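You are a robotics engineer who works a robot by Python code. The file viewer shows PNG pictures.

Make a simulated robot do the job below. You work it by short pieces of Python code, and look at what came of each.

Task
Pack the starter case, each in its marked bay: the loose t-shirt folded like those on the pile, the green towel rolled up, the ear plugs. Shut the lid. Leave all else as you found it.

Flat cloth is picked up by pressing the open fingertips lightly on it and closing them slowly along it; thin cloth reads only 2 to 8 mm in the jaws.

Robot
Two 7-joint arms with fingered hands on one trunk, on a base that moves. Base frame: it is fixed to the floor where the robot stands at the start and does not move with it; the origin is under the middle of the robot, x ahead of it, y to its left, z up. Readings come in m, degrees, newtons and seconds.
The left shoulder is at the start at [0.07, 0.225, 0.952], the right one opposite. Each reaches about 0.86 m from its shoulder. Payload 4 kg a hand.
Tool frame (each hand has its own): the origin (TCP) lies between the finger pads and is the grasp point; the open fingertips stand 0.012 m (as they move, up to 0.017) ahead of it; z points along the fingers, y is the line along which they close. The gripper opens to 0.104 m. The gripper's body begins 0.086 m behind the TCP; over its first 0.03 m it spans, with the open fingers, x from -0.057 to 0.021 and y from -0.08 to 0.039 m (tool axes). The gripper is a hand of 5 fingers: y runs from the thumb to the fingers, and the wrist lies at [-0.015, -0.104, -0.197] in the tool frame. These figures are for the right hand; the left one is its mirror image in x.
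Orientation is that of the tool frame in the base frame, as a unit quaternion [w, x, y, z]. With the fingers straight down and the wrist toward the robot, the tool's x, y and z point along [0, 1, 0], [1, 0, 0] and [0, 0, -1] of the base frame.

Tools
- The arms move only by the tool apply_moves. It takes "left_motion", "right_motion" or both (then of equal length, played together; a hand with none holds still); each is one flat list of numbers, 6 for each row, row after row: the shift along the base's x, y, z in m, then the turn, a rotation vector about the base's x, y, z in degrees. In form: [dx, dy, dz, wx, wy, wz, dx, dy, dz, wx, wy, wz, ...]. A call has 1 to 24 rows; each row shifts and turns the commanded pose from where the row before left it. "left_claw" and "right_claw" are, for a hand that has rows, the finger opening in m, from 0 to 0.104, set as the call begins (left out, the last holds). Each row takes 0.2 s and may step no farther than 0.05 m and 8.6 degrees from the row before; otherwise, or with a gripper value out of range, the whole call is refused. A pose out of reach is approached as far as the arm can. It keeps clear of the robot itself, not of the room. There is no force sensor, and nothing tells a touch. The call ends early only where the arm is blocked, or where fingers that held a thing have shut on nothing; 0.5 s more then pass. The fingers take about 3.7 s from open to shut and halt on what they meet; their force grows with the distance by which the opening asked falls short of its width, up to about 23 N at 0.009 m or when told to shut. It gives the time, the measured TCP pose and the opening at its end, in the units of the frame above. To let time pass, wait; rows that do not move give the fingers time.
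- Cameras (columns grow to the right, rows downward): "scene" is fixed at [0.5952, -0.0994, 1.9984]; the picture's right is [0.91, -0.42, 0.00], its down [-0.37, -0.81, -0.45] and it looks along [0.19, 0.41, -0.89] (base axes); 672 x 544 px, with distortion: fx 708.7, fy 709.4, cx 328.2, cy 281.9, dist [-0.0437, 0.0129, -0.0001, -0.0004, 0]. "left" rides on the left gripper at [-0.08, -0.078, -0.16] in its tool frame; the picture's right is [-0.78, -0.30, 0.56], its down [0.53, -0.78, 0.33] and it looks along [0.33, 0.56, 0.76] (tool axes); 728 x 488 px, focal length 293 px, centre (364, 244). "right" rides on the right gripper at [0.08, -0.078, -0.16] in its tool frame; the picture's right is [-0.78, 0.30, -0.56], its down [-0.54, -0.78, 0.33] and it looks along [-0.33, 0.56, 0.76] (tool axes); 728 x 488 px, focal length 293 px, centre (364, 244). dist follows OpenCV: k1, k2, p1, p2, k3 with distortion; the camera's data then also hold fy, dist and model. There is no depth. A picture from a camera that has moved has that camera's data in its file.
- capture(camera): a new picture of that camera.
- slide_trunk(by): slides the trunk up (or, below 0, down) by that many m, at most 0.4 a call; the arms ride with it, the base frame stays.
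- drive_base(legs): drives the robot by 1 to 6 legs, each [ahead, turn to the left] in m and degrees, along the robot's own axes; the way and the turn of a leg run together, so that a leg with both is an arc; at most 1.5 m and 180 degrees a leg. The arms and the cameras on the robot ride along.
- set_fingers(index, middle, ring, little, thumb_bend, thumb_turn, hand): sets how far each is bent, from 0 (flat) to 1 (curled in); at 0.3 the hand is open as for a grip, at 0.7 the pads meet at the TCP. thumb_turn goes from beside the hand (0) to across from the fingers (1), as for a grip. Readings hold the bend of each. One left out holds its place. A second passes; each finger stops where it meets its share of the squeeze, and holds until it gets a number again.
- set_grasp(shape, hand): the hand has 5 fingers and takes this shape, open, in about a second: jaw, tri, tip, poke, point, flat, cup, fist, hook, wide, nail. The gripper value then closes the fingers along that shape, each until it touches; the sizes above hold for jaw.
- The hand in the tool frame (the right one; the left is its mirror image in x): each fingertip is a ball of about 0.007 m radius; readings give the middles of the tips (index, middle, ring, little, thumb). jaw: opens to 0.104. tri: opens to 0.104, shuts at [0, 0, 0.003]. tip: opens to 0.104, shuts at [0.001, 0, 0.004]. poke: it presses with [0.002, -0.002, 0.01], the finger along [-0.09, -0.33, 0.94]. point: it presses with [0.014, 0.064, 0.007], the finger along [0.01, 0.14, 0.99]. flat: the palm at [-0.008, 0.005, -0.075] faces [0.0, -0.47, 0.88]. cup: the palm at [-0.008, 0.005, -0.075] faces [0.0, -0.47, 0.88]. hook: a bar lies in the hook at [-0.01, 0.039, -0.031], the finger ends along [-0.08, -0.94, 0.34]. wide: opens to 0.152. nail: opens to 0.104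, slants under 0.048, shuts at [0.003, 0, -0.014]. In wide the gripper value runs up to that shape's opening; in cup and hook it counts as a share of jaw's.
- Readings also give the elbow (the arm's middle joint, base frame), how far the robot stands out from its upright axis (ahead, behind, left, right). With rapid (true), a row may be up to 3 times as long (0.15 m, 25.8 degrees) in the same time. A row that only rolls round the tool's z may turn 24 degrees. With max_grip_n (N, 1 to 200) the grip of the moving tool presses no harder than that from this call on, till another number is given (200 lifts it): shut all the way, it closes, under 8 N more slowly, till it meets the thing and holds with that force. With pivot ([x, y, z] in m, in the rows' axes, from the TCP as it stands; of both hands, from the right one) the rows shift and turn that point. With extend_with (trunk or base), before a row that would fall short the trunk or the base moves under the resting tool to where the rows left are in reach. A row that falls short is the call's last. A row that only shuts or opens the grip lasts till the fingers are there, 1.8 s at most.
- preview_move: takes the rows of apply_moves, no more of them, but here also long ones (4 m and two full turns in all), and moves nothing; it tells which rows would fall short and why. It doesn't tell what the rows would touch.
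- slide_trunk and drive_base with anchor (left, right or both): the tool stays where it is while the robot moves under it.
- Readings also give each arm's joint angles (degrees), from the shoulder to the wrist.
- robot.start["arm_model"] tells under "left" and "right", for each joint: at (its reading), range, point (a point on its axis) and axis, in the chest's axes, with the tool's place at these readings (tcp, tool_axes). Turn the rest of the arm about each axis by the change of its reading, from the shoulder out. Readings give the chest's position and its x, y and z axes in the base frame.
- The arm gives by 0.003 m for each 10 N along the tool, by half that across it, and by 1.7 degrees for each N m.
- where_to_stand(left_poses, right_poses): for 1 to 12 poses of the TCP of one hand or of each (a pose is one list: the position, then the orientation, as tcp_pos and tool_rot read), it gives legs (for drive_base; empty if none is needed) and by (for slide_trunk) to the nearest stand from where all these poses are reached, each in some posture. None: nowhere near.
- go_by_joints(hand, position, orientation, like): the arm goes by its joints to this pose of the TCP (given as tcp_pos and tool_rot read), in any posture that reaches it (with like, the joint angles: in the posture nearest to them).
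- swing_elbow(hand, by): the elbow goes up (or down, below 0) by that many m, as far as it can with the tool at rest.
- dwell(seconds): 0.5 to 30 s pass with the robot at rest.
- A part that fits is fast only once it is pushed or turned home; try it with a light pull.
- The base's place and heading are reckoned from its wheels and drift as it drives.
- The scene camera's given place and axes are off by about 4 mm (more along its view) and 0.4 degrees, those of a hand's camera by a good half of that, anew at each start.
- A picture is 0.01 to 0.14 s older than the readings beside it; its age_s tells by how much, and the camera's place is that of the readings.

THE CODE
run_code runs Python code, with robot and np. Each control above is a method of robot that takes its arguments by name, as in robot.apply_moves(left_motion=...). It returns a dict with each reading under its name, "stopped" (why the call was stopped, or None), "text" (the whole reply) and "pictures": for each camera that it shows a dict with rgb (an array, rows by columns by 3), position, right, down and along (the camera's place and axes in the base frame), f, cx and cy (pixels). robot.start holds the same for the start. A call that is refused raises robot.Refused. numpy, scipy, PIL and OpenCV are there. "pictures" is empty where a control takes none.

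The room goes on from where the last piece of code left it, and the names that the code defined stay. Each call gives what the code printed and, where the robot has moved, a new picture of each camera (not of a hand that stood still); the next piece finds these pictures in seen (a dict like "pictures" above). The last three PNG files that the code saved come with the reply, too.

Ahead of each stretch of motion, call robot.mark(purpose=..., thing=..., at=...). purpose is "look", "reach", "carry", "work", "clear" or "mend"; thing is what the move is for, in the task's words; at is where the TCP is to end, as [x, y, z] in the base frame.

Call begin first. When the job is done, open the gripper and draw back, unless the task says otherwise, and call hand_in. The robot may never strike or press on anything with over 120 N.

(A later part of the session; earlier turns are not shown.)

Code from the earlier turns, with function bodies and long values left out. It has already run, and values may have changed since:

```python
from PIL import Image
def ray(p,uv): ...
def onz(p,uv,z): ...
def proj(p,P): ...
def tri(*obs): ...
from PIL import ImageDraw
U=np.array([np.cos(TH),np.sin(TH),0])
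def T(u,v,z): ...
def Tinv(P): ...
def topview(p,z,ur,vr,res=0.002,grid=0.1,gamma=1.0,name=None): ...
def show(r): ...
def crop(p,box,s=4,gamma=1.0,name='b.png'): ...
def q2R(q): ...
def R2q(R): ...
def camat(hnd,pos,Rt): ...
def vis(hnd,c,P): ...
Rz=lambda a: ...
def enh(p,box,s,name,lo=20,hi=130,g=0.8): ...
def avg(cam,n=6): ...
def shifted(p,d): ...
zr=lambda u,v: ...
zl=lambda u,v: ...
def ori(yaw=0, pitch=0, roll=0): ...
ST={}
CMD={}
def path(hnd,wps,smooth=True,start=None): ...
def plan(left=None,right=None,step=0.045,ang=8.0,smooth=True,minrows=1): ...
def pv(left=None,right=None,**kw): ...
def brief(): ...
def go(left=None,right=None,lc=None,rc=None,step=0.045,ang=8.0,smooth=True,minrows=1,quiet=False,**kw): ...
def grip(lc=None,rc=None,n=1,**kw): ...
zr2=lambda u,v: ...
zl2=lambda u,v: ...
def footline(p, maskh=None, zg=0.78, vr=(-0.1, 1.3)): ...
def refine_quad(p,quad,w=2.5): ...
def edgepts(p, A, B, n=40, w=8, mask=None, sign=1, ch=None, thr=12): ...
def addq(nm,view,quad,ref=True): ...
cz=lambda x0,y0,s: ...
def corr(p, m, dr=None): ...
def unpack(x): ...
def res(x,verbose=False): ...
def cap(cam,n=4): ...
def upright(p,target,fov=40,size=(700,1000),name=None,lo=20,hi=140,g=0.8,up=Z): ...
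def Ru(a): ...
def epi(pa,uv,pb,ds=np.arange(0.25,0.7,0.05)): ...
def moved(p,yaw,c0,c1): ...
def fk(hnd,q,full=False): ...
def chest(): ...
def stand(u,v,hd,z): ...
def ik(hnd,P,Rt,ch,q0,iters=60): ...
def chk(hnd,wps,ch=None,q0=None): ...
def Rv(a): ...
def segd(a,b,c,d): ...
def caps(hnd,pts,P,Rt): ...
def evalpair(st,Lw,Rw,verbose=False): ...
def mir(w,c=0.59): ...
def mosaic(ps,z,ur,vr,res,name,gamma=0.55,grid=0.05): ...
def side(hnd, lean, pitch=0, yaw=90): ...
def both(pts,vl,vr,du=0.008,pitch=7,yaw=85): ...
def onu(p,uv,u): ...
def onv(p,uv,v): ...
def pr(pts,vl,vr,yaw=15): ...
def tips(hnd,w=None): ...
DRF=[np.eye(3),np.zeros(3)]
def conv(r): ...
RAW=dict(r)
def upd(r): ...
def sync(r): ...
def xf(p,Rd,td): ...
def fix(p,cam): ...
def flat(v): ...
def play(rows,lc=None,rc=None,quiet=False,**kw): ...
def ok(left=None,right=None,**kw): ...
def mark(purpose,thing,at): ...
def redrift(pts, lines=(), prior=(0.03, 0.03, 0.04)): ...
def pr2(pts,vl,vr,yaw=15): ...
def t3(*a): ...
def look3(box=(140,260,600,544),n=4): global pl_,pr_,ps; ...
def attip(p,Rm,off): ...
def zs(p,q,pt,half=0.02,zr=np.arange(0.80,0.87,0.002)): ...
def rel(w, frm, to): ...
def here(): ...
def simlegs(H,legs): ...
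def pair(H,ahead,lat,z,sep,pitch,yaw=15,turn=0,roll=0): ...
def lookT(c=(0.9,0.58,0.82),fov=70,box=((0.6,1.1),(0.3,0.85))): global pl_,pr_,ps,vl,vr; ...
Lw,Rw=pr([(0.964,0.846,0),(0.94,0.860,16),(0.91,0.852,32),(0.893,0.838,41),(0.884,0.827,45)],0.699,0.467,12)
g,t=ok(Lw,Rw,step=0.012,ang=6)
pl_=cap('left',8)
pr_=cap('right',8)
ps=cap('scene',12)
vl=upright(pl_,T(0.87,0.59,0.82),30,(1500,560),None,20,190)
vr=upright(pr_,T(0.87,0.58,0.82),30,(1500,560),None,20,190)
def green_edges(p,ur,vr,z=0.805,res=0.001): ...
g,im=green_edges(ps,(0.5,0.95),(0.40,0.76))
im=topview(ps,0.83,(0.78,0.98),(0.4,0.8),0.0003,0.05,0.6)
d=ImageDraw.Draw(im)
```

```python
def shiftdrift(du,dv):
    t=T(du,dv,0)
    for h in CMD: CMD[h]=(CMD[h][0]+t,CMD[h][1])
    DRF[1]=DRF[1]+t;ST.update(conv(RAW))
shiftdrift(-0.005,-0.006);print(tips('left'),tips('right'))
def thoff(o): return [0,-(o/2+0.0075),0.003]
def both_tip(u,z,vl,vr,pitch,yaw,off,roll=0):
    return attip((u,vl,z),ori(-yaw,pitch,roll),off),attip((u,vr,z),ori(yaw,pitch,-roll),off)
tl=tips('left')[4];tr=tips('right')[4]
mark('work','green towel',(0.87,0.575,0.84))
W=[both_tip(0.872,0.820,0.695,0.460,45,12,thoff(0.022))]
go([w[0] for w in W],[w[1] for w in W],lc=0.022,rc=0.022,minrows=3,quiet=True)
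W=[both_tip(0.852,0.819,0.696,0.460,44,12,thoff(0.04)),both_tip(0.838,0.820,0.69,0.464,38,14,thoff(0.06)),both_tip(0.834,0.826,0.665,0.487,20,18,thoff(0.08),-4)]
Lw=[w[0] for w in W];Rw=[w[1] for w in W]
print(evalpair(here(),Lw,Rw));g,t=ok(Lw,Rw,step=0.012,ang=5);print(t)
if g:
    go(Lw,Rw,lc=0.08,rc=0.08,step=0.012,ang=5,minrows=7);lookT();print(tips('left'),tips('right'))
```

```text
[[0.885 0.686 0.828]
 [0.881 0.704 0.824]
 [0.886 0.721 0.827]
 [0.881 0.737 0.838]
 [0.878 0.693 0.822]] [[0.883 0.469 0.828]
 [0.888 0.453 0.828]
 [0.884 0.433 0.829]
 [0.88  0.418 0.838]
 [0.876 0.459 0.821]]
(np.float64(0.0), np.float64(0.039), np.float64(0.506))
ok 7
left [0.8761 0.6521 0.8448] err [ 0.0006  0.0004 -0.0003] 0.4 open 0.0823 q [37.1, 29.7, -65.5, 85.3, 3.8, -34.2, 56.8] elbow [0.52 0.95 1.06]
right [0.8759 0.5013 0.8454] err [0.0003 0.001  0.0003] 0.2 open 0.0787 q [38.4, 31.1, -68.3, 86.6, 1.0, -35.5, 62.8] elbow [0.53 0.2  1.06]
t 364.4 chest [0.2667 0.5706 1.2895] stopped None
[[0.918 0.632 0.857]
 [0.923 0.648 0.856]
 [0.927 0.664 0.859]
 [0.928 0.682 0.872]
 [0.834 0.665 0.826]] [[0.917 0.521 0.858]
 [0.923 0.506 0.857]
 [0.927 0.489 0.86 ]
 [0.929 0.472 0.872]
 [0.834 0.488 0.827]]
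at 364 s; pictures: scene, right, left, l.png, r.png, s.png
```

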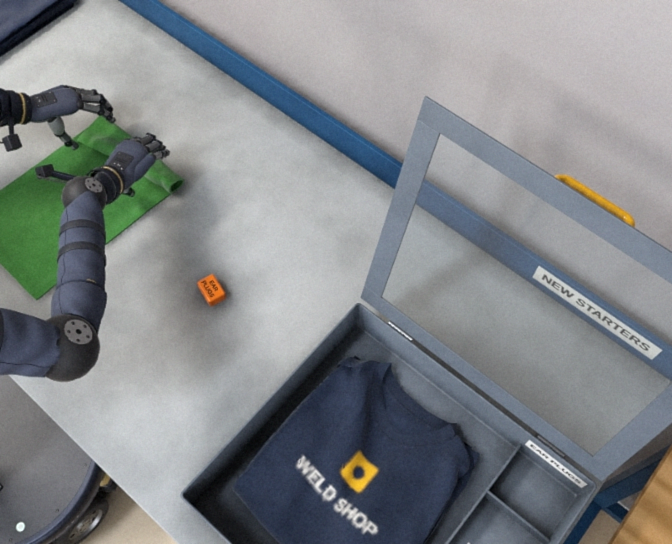

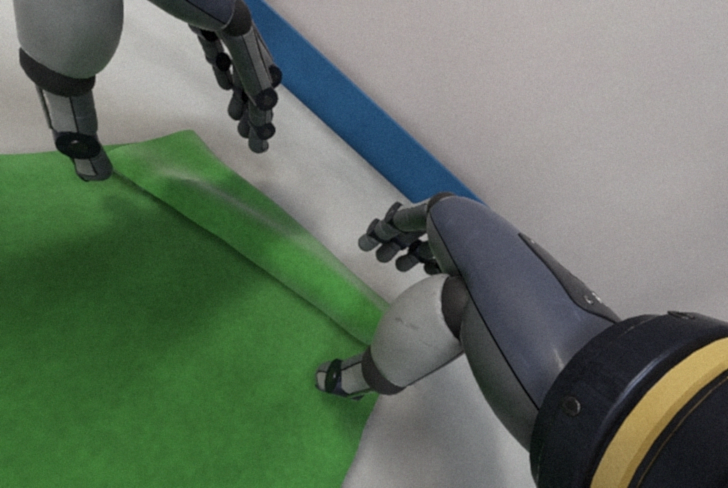

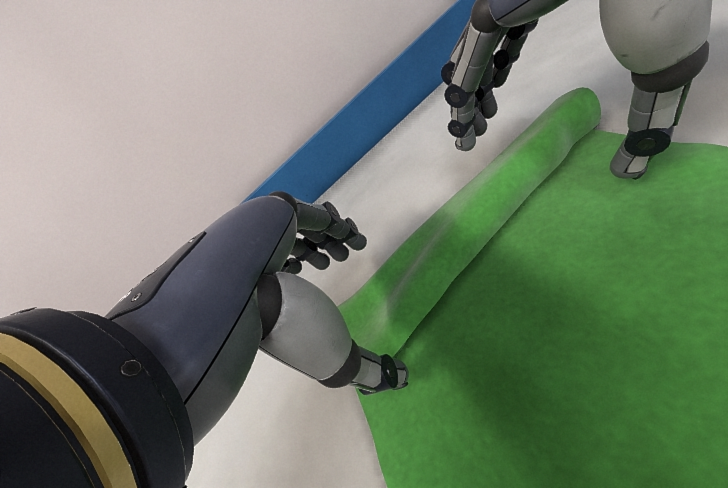

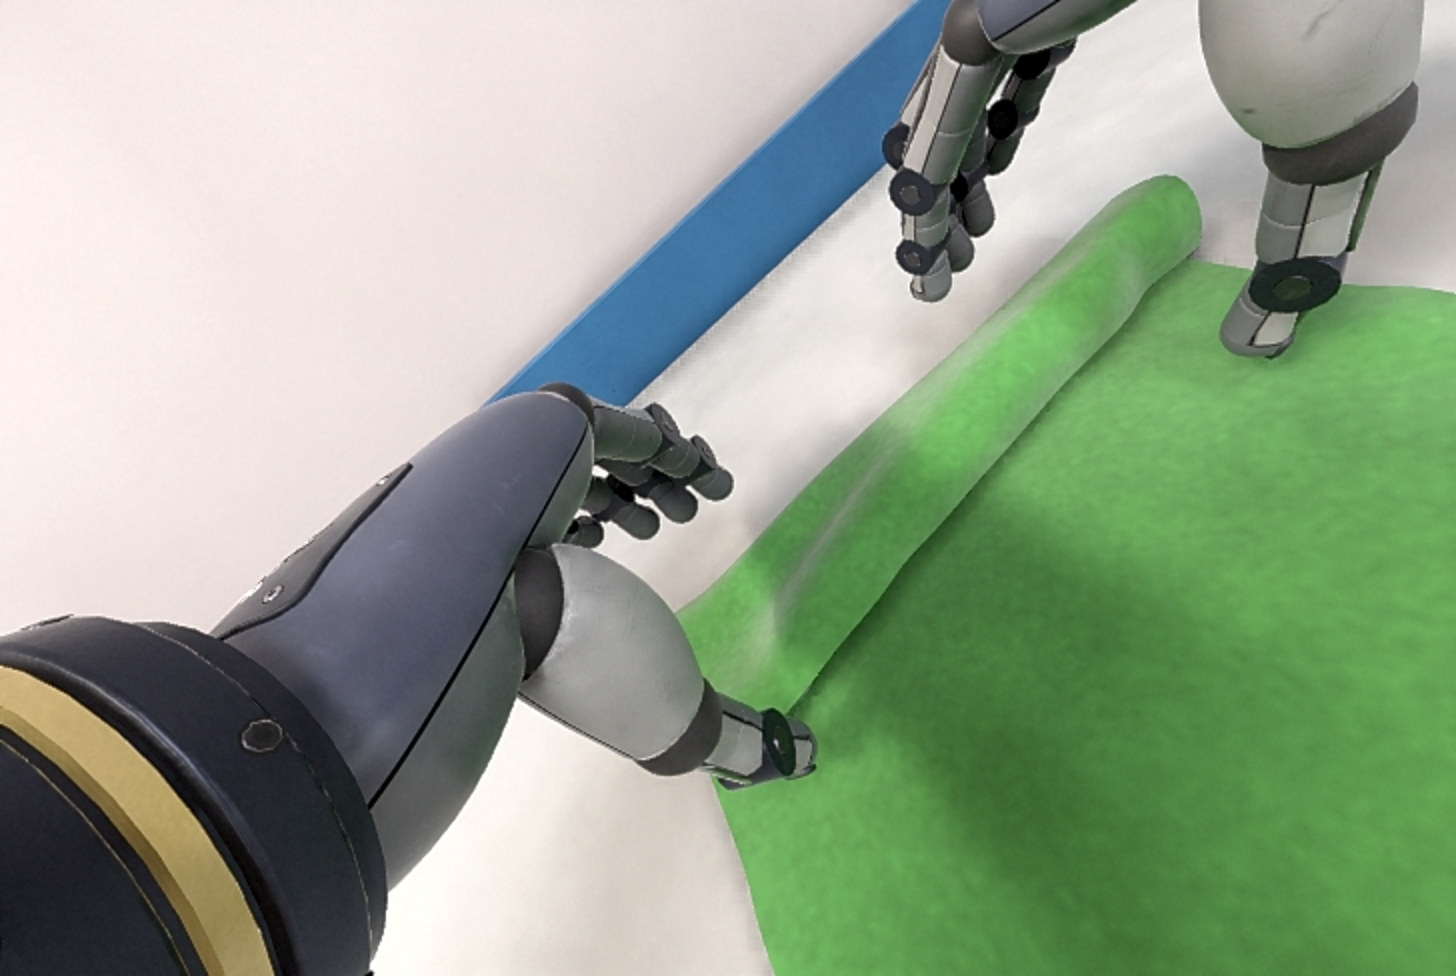

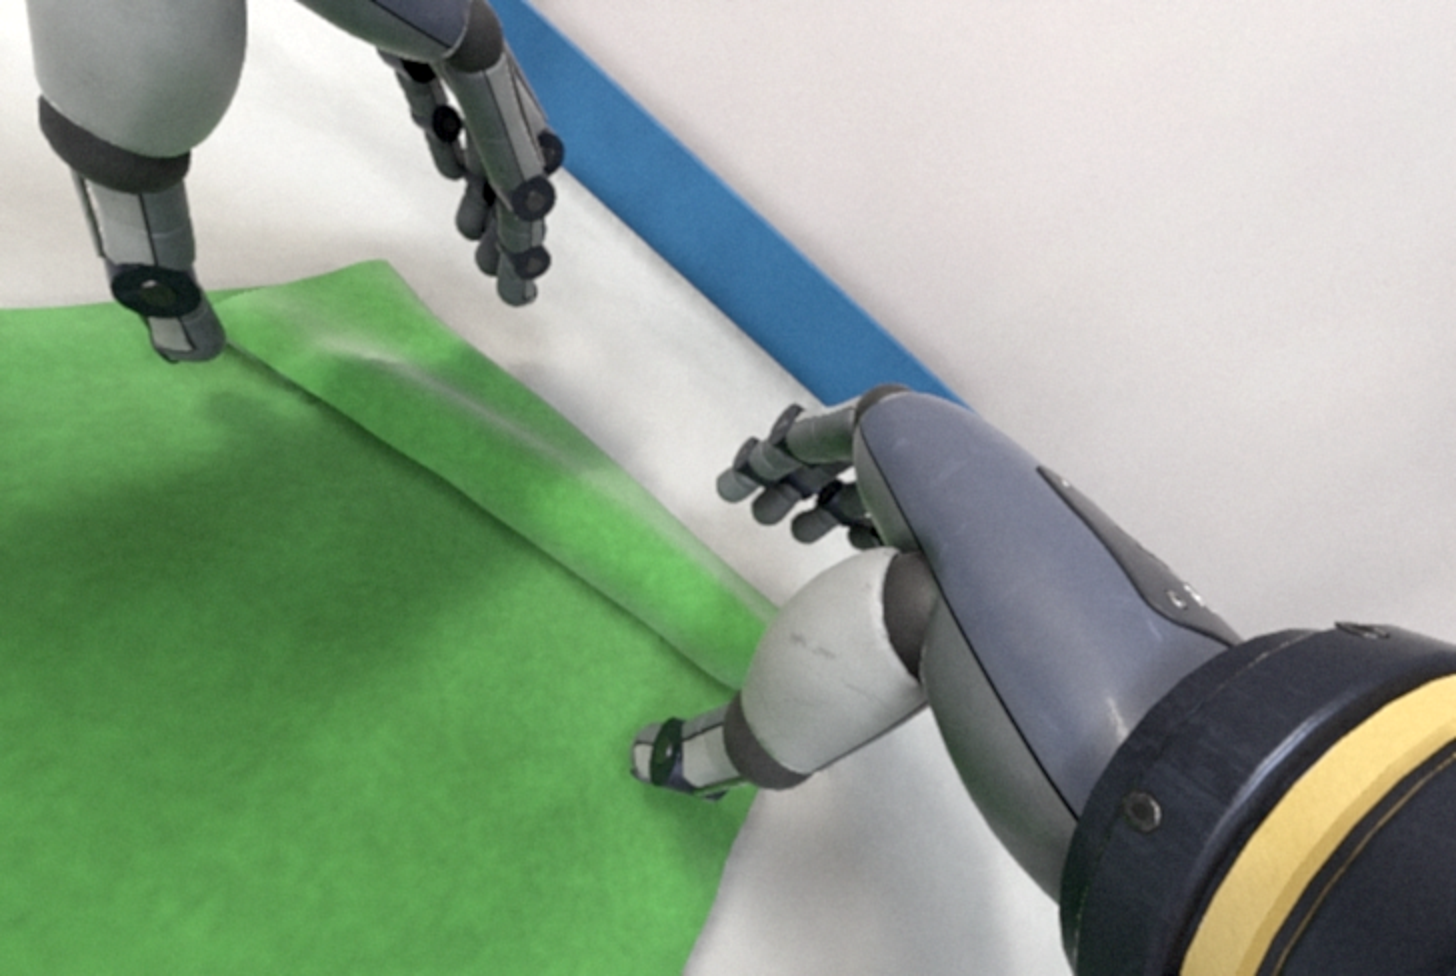

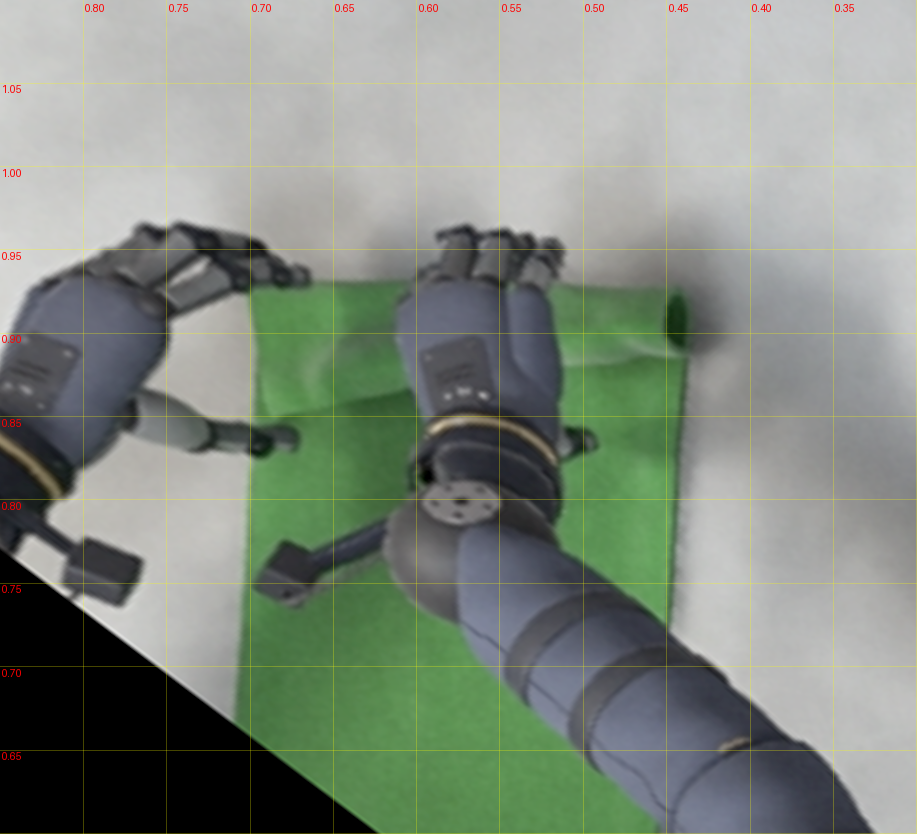

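```python
def maps(ur=(0.8,0.98),vr=(0.40,0.76),z=0.806,res=0.0003,zs=None):
    ims=[np.array(topview(p,zz,ur,vr,res,0.02,0.7)) for p,zz in((pl_,z),(pr_,z),(ps,zs or 0.82))]
    Image.fromarray(np.vstack(ims)).save('s.png')
pl_=cap('left',6);pr_=cap('right',6);maps()
for px in [(795,712),(850,635),(910,560),(1020,435),(1130,315),(1195,255)]: print(Tinv(onz(pl_,np.array(px)/2,0.807)).round(3))
for px in [(225,300),(235,345),(310,392),(430,470),(600,590),(735,690)]: print(Tinv(onz(pr_,np.array(px)/2,0.807)).round(3))
```

```text
[0.854 0.664 0.807]
[0.862 0.633 0.807]
[0.869 0.6   0.807]
[0.878 0.539 0.807]
[0.885 0.477 0.807]
[0.886 0.444 0.807]
[0.866 0.692 0.807]
[0.855 0.673 0.807]
[0.861 0.648 0.807]
[0.87  0.604 0.807]
[0.881 0.532 0.807]
[0.889 0.469 0.807]
at 364 s; pictures: s.png
```

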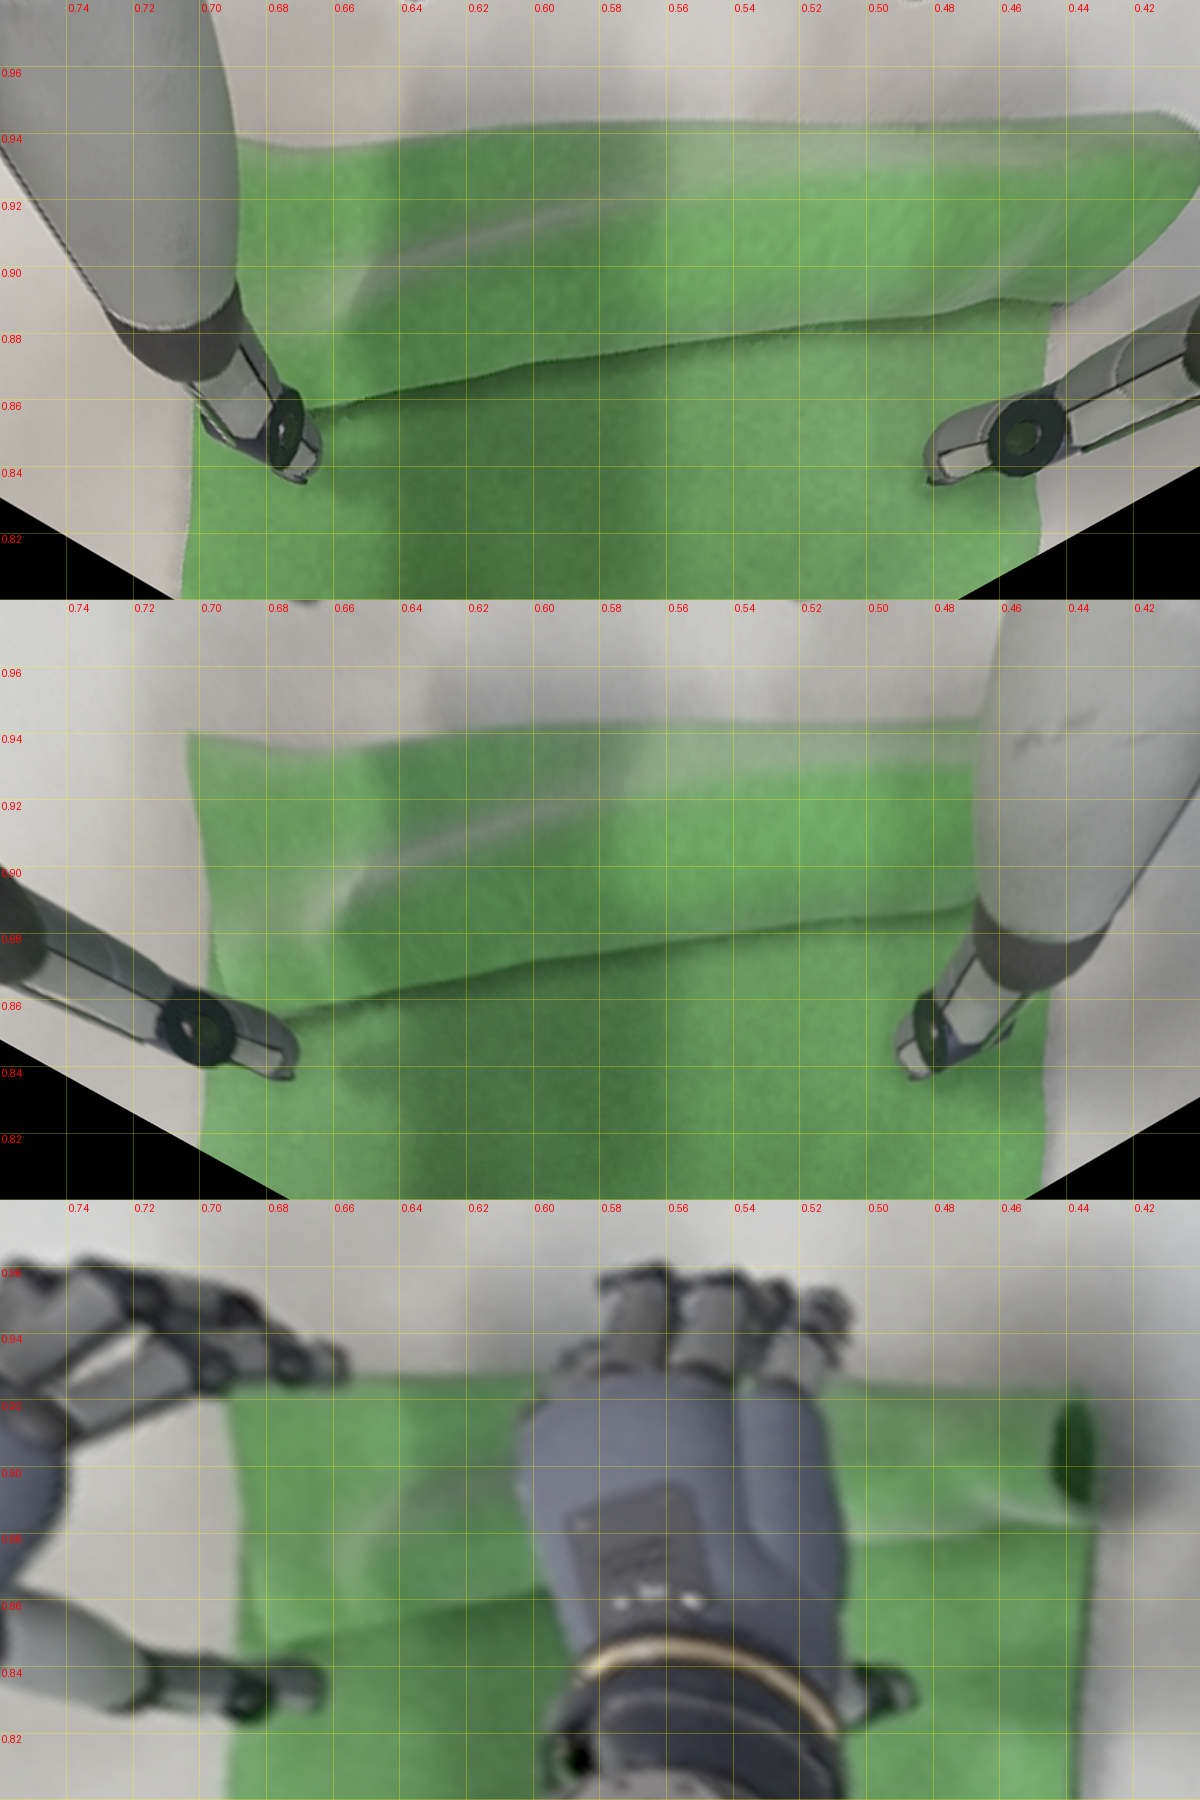

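```python
def tipw(h,u,v,z,pitch,yaw,o,roll=-4):
    s=1 if h=='left' else -1
    return attip((u,v,z),ori(-s*yaw,pitch,s*roll),thoff(o))
Lw=[tipw('left',0.837,0.671,0.822,4,11,0.086),tipw('left',0.838,0.674,0.8148,-1,10,0.086)]
Rw=[tipw('right',0.858,0.492,0.826,6,13,0.07),tipw('right',0.869,0.494,0.8148,-1,12,0.056)]
print(evalpair(here(),Lw,Rw));g,t=ok(Lw,Rw,step=0.012,ang=5);print(t)
if g:
    go(Lw,Rw,lc=0.086,rc=0.056,step=0.012,ang=5,minrows=5);print(tips('left'),tips('right'))
    pl_=cap('left',3);pr_=cap('right',3);A1=(pl_,pr_)
    Lw=[tipw('left',0.865,0.672,0.8148,2,10,0.058),tipw('left',0.892,0.669,0.8148,10,10,0.031)]
    Rw=[tipw('right',0.892,0.497,0.8148,4,12,0.031),tipw('right',0.892,0.497,0.8148,10,12,0.031)]
    go(Lw,Rw,lc=0.031,rc=0.031,minrows=10);lookT();print(tips('left'),tips('right'))
```

```text
(np.float64(0.0), np.float64(-0.002), np.float64(0.556))
ok 6
left [0.888  0.6654 0.8173] err [0.0001 0.     0.0004] 0.4 open 0.0881 q [48.6, 23.0, -71.4, 71.2, 31.5, -48.2, 46.5] elbow [0.57 0.91 1.09]
right [0.9033 0.5027 0.8182] err [-0.0005  0.0015  0.001 ] 0.3 open 0.055 q [51.5, 21.1, -74.6, 67.1, 34.0, -46.1, 46.8] elbow [0.59 0.25 1.1 ]
t 366.2 chest [0.266  0.5704 1.2899] stopped None
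[[0.936 0.65  0.812]
 [0.939 0.667 0.812]
 [0.942 0.683 0.815]
 [0.946 0.7   0.829]
 [0.838 0.675 0.815]] [[0.936 0.516 0.814]
 [0.939 0.5   0.813]
 [0.944 0.483 0.815]
 [0.949 0.469 0.827]
 [0.869 0.495 0.816]]
left [0.9138 0.6655 0.8216] err [ 0.      0.0001 -0.0001] 0.2 open 0.0133 q [44.9, 23.1, -68.4, 71.0, 17.3, -39.7, 53.2] elbow [0.56 0.91 1.07]
right [0.9141 0.5029 0.8223] err [0.0004 0.0015 0.0006] 0.4 open 0.0175 q [47.3, 23.3, -72.9, 71.2, 17.8, -39.5, 56.8] elbow [0.57 0.24 1.08]
t 368.7 chest [0.2664 0.5708 1.2897] stopped None
[[0.924 0.658 0.82 ]
 [0.926 0.675 0.819]
 [0.925 0.691 0.82 ]
 [0.928 0.707 0.832]
 [0.898 0.668 0.815]] [[0.928 0.512 0.823]
 [0.932 0.496 0.82 ]
 [0.931 0.478 0.823]
 [0.934 0.462 0.833]
 [0.899 0.5   0.817]]
at 369 s; pictures: scene, right, left, l.png, r.png, s.png
```

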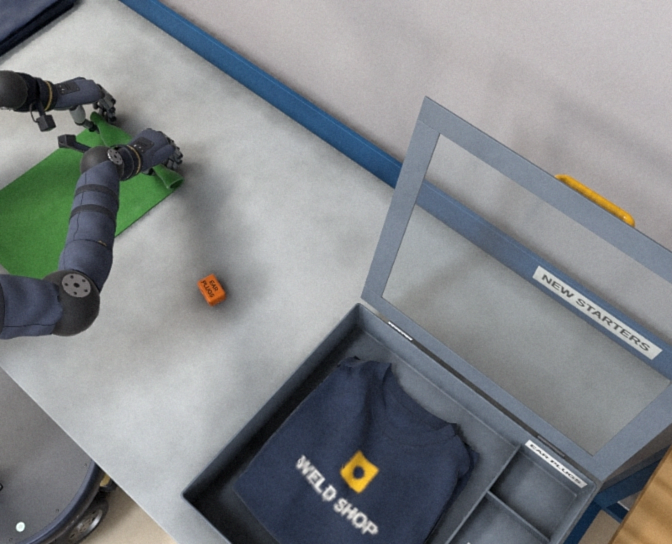

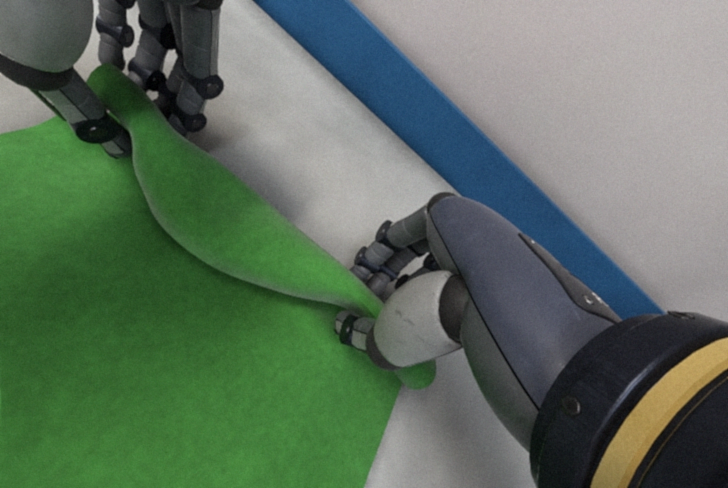

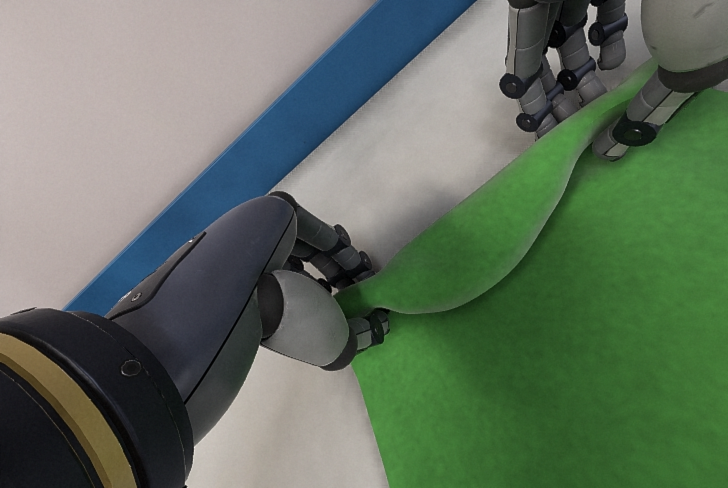

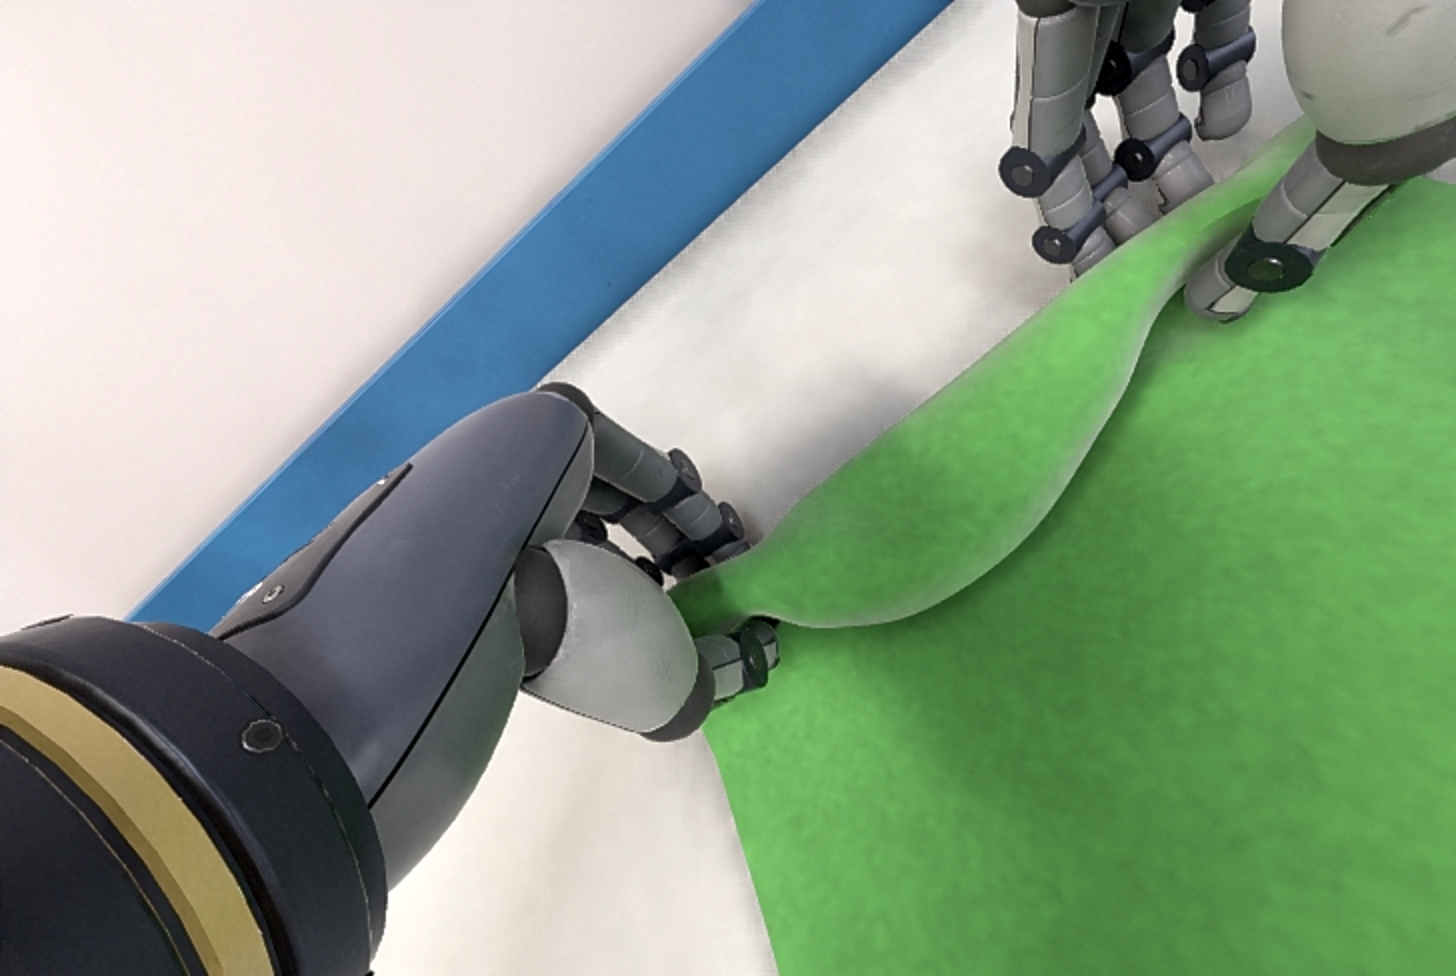

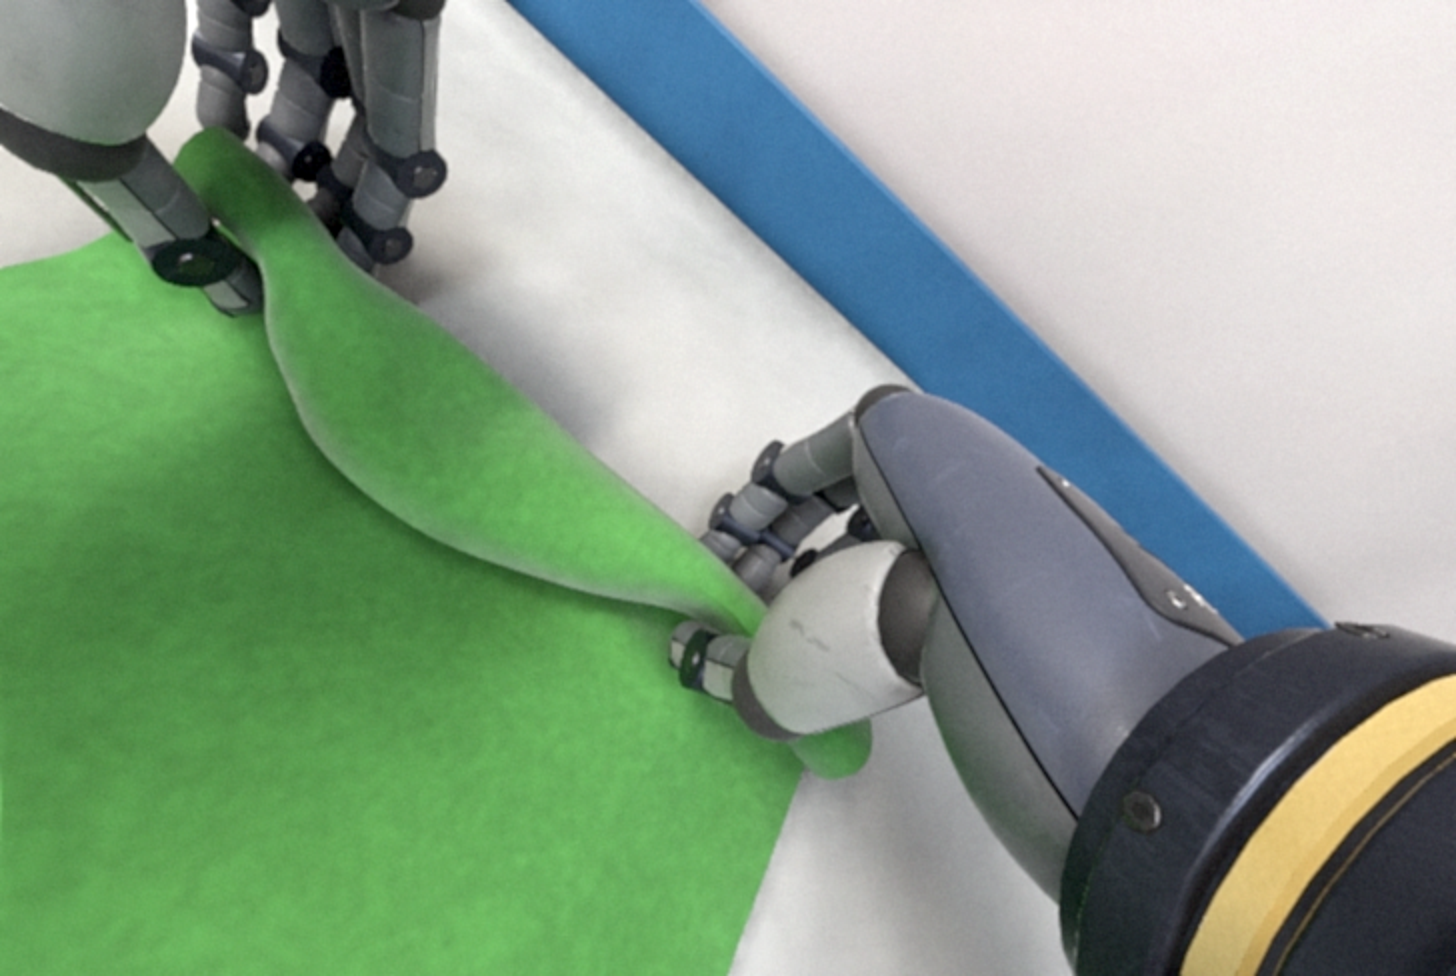

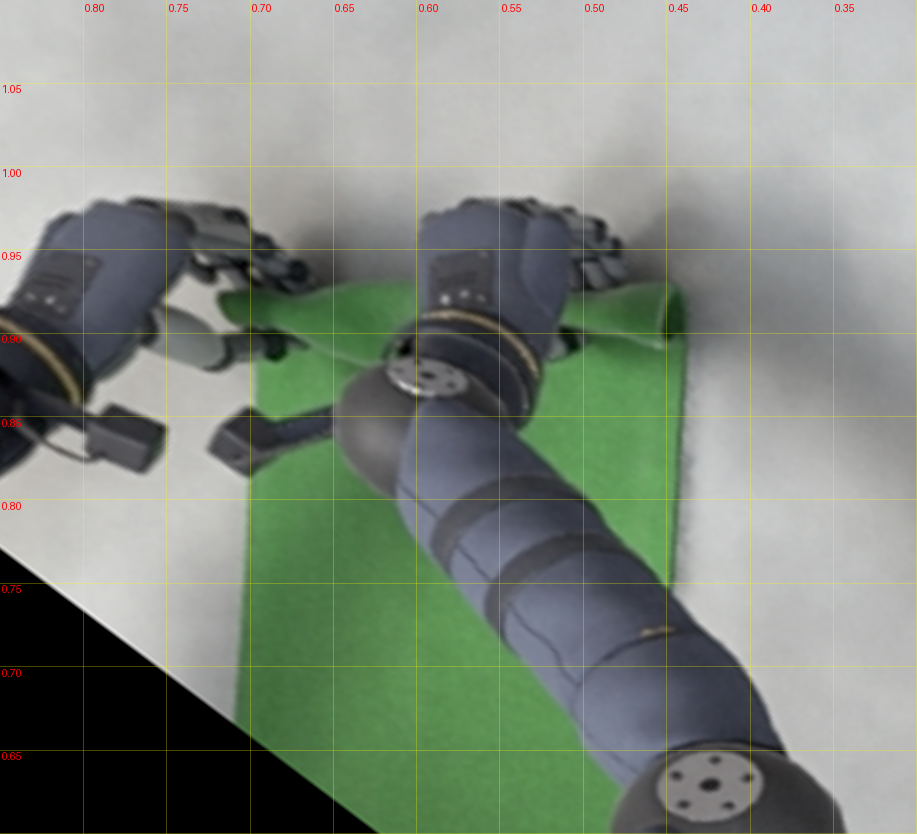

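```python
Lw,Rw=pr2([(0.908,0.828,24,-3),(0.897,0.831,38,-2),(0.884,0.829,48,0)],0.6655,0.502,11)
print(evalpair(here(),Lw,Rw));g,t=ok(Lw,Rw,step=0.01,ang=6);print(t)
if g:
    go(Lw,Rw,step=0.01,ang=6);lookT();print(tips('left'),tips('right'))
```

```text
(np.float64(0.0), np.float64(0.009), np.float64(0.536))
ok 7
left [0.8841 0.6652 0.8282] err [ 0.0001 -0.0003 -0.0008] 0.5 open 0.0129 q [11.9, 13.6, -36.8, 73.6, -95.7, -20.1, 117.6] elbow [0.41 0.86 0.98]
right [0.8841 0.5031 0.8292] err [0.0001 0.0011 0.0002] 0.3 open 0.0265 q [18.0, 18.4, -51.5, 74.1, -80.6, -32.3, 113.2] elbow [0.45 0.26 0.99]
t 370.8 chest [0.2666 0.5707 1.2901] stopped None
[[0.893 0.658 0.834]
 [0.895 0.675 0.833]
 [0.892 0.691 0.831]
 [0.888 0.709 0.841]
 [0.875 0.667 0.813]] [[0.901 0.512 0.843]
 [0.903 0.495 0.843]
 [0.902 0.479 0.843]
 [0.898 0.462 0.853]
 [0.871 0.501 0.81 ]]
at 371 s; pictures: scene, right, left, l.png, r.png, s.png
```

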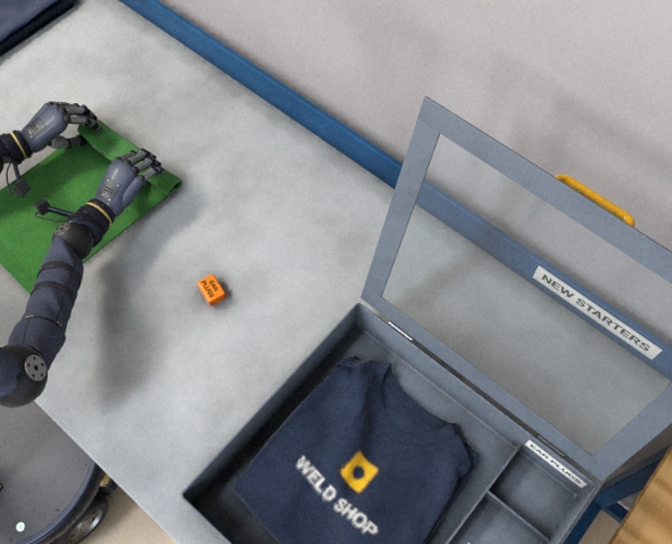

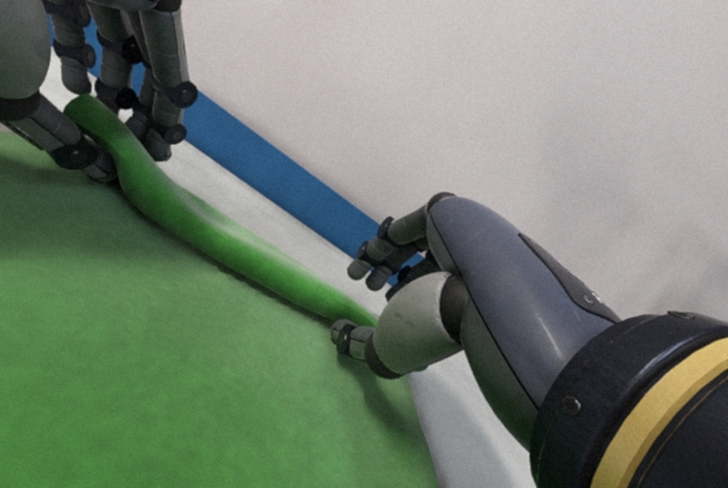

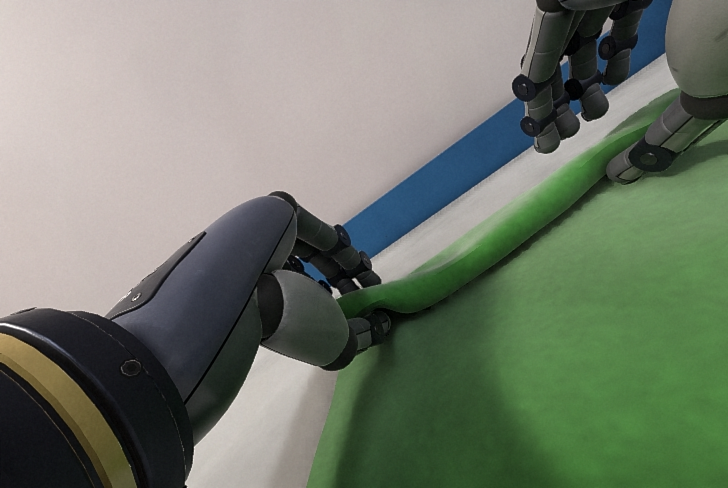

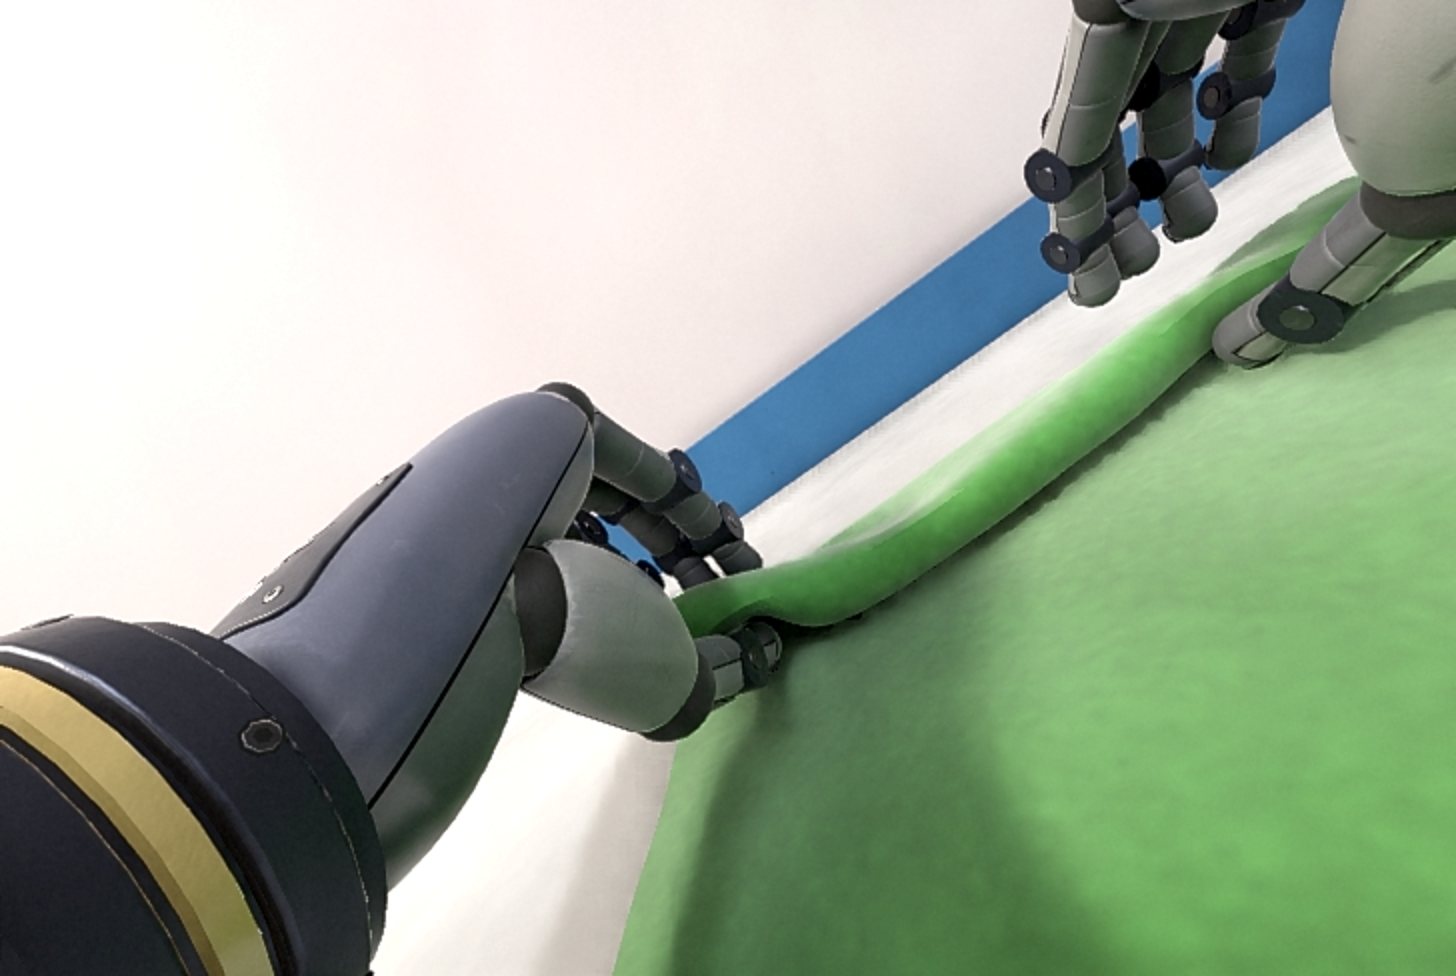

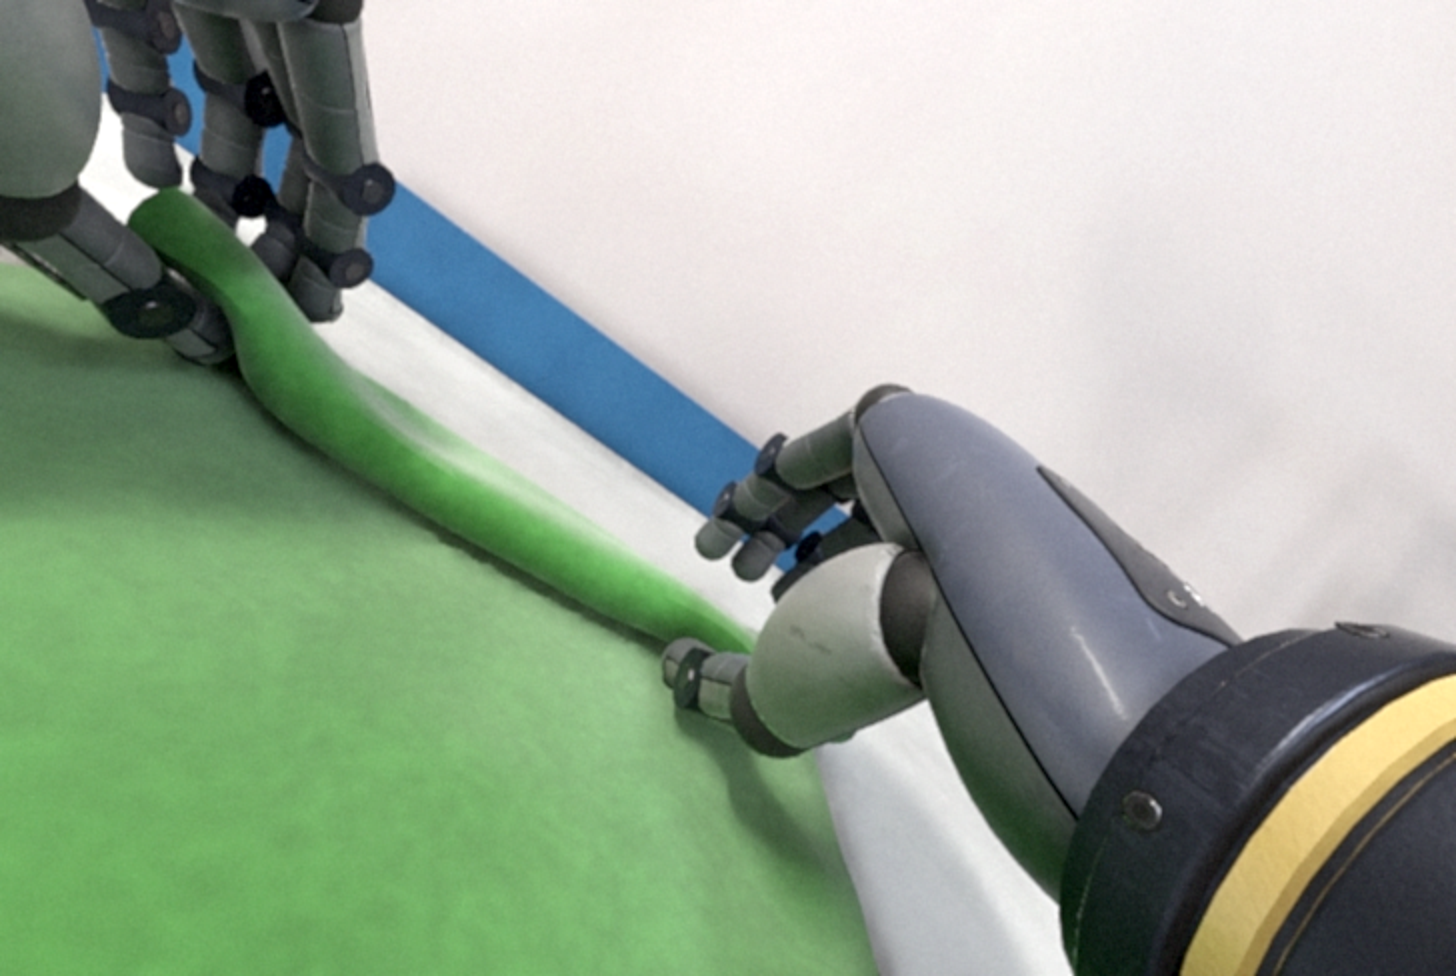

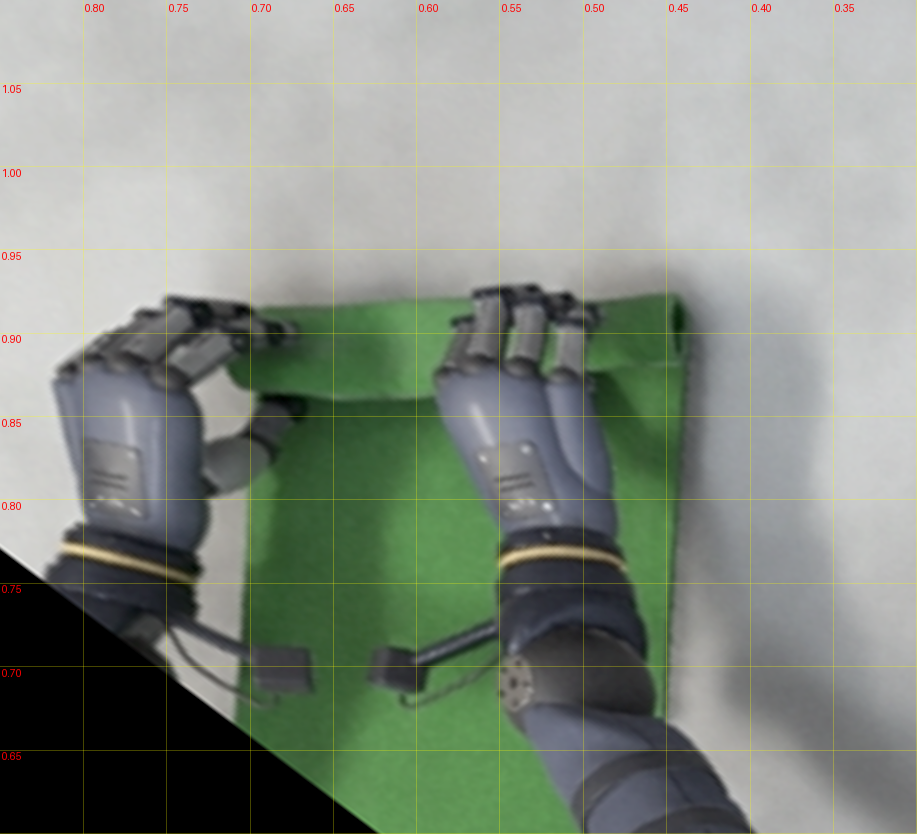

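```python
Lw=[tipw('left',0.862,0.669,0.8145,47,11,0.025,0),tipw('left',0.842,0.672,0.8155,45,12,0.04,0),tipw('left',0.825,0.675,0.835,36,12,0.05,0),((0.835,0.668,0.875),ori(-12,26))]
Rw=[tipw('right',0.860,0.499,0.815,47,11,0.03,0),tipw('right',0.845,0.494,0.820,45,12,0.04,0),tipw('right',0.826,0.485,0.84,36,12,0.05,0),((0.835,0.478,0.875),ori(12,26))]
g,t=ok(Lw,Rw,step=0.016,ang=6);print(t)
if g:
    go(Lw,Rw,lc=0.05,rc=0.05,step=0.016,ang=6,quiet=True)
    upd(robot.set_grasp(shape='flat',hand='left'));upd(robot.set_grasp(shape='flat',hand='right'));brief()
    lookT();print(ST['left_fingertips'],ST['right_fingertips'],ST['left_bend']);print(tips('left'),tips('right'))
```

```text
ok 5
left [0.8358 0.6679 0.8751] err [ 0.0008 -0.0001  0.0001] 0.2 open 0.0959 q [20.2, 28.5, -50.4, 100.3, -14.8, -44.9, 56.6] elbow [0.45 0.94 1.01]
right [0.8354 0.4791 0.8752] err [0.0004 0.0011 0.0002] 0.2 open 0.0959 q [24.4, 32.8, -57.1, 101.4, -15.8, -47.3, 64.9] elbow [0.47 0.18 1.03]
t 374.1 chest [0.2665 0.5706 1.29  ] stopped None
[[-0.0102, 0.0955, -0.0239], [0.0105, 0.1057, -0.0193], [0.0325, 0.0969, -0.0246], [0.0554, 0.0748, -0.0356], [-0.0401, 0.0559, -0.0468]] [[0.0109, 0.0928, -0.0214], [-0.0109, 0.1001, -0.0127], [-0.0316, 0.0962, -0.022], [-0.0539, 0.0706, -0.0312], [0.0456, 0.0534, -0.0459]] [0.0, 0.0, 0.0, 0.01, 0.7, 0.0]
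[[0.907 0.642 0.938]
 [0.923 0.66  0.939]
 [0.917 0.684 0.94 ]
 [0.898 0.711 0.94 ]
 [0.857 0.622 0.942]] [[0.906 0.505 0.935]
 [0.92  0.486 0.93 ]
 [0.917 0.464 0.937]
 [0.896 0.437 0.934]
 [0.853 0.53  0.94 ]]
at 374 s; pictures: scene, right, left, l.png, r.png, s.png
```

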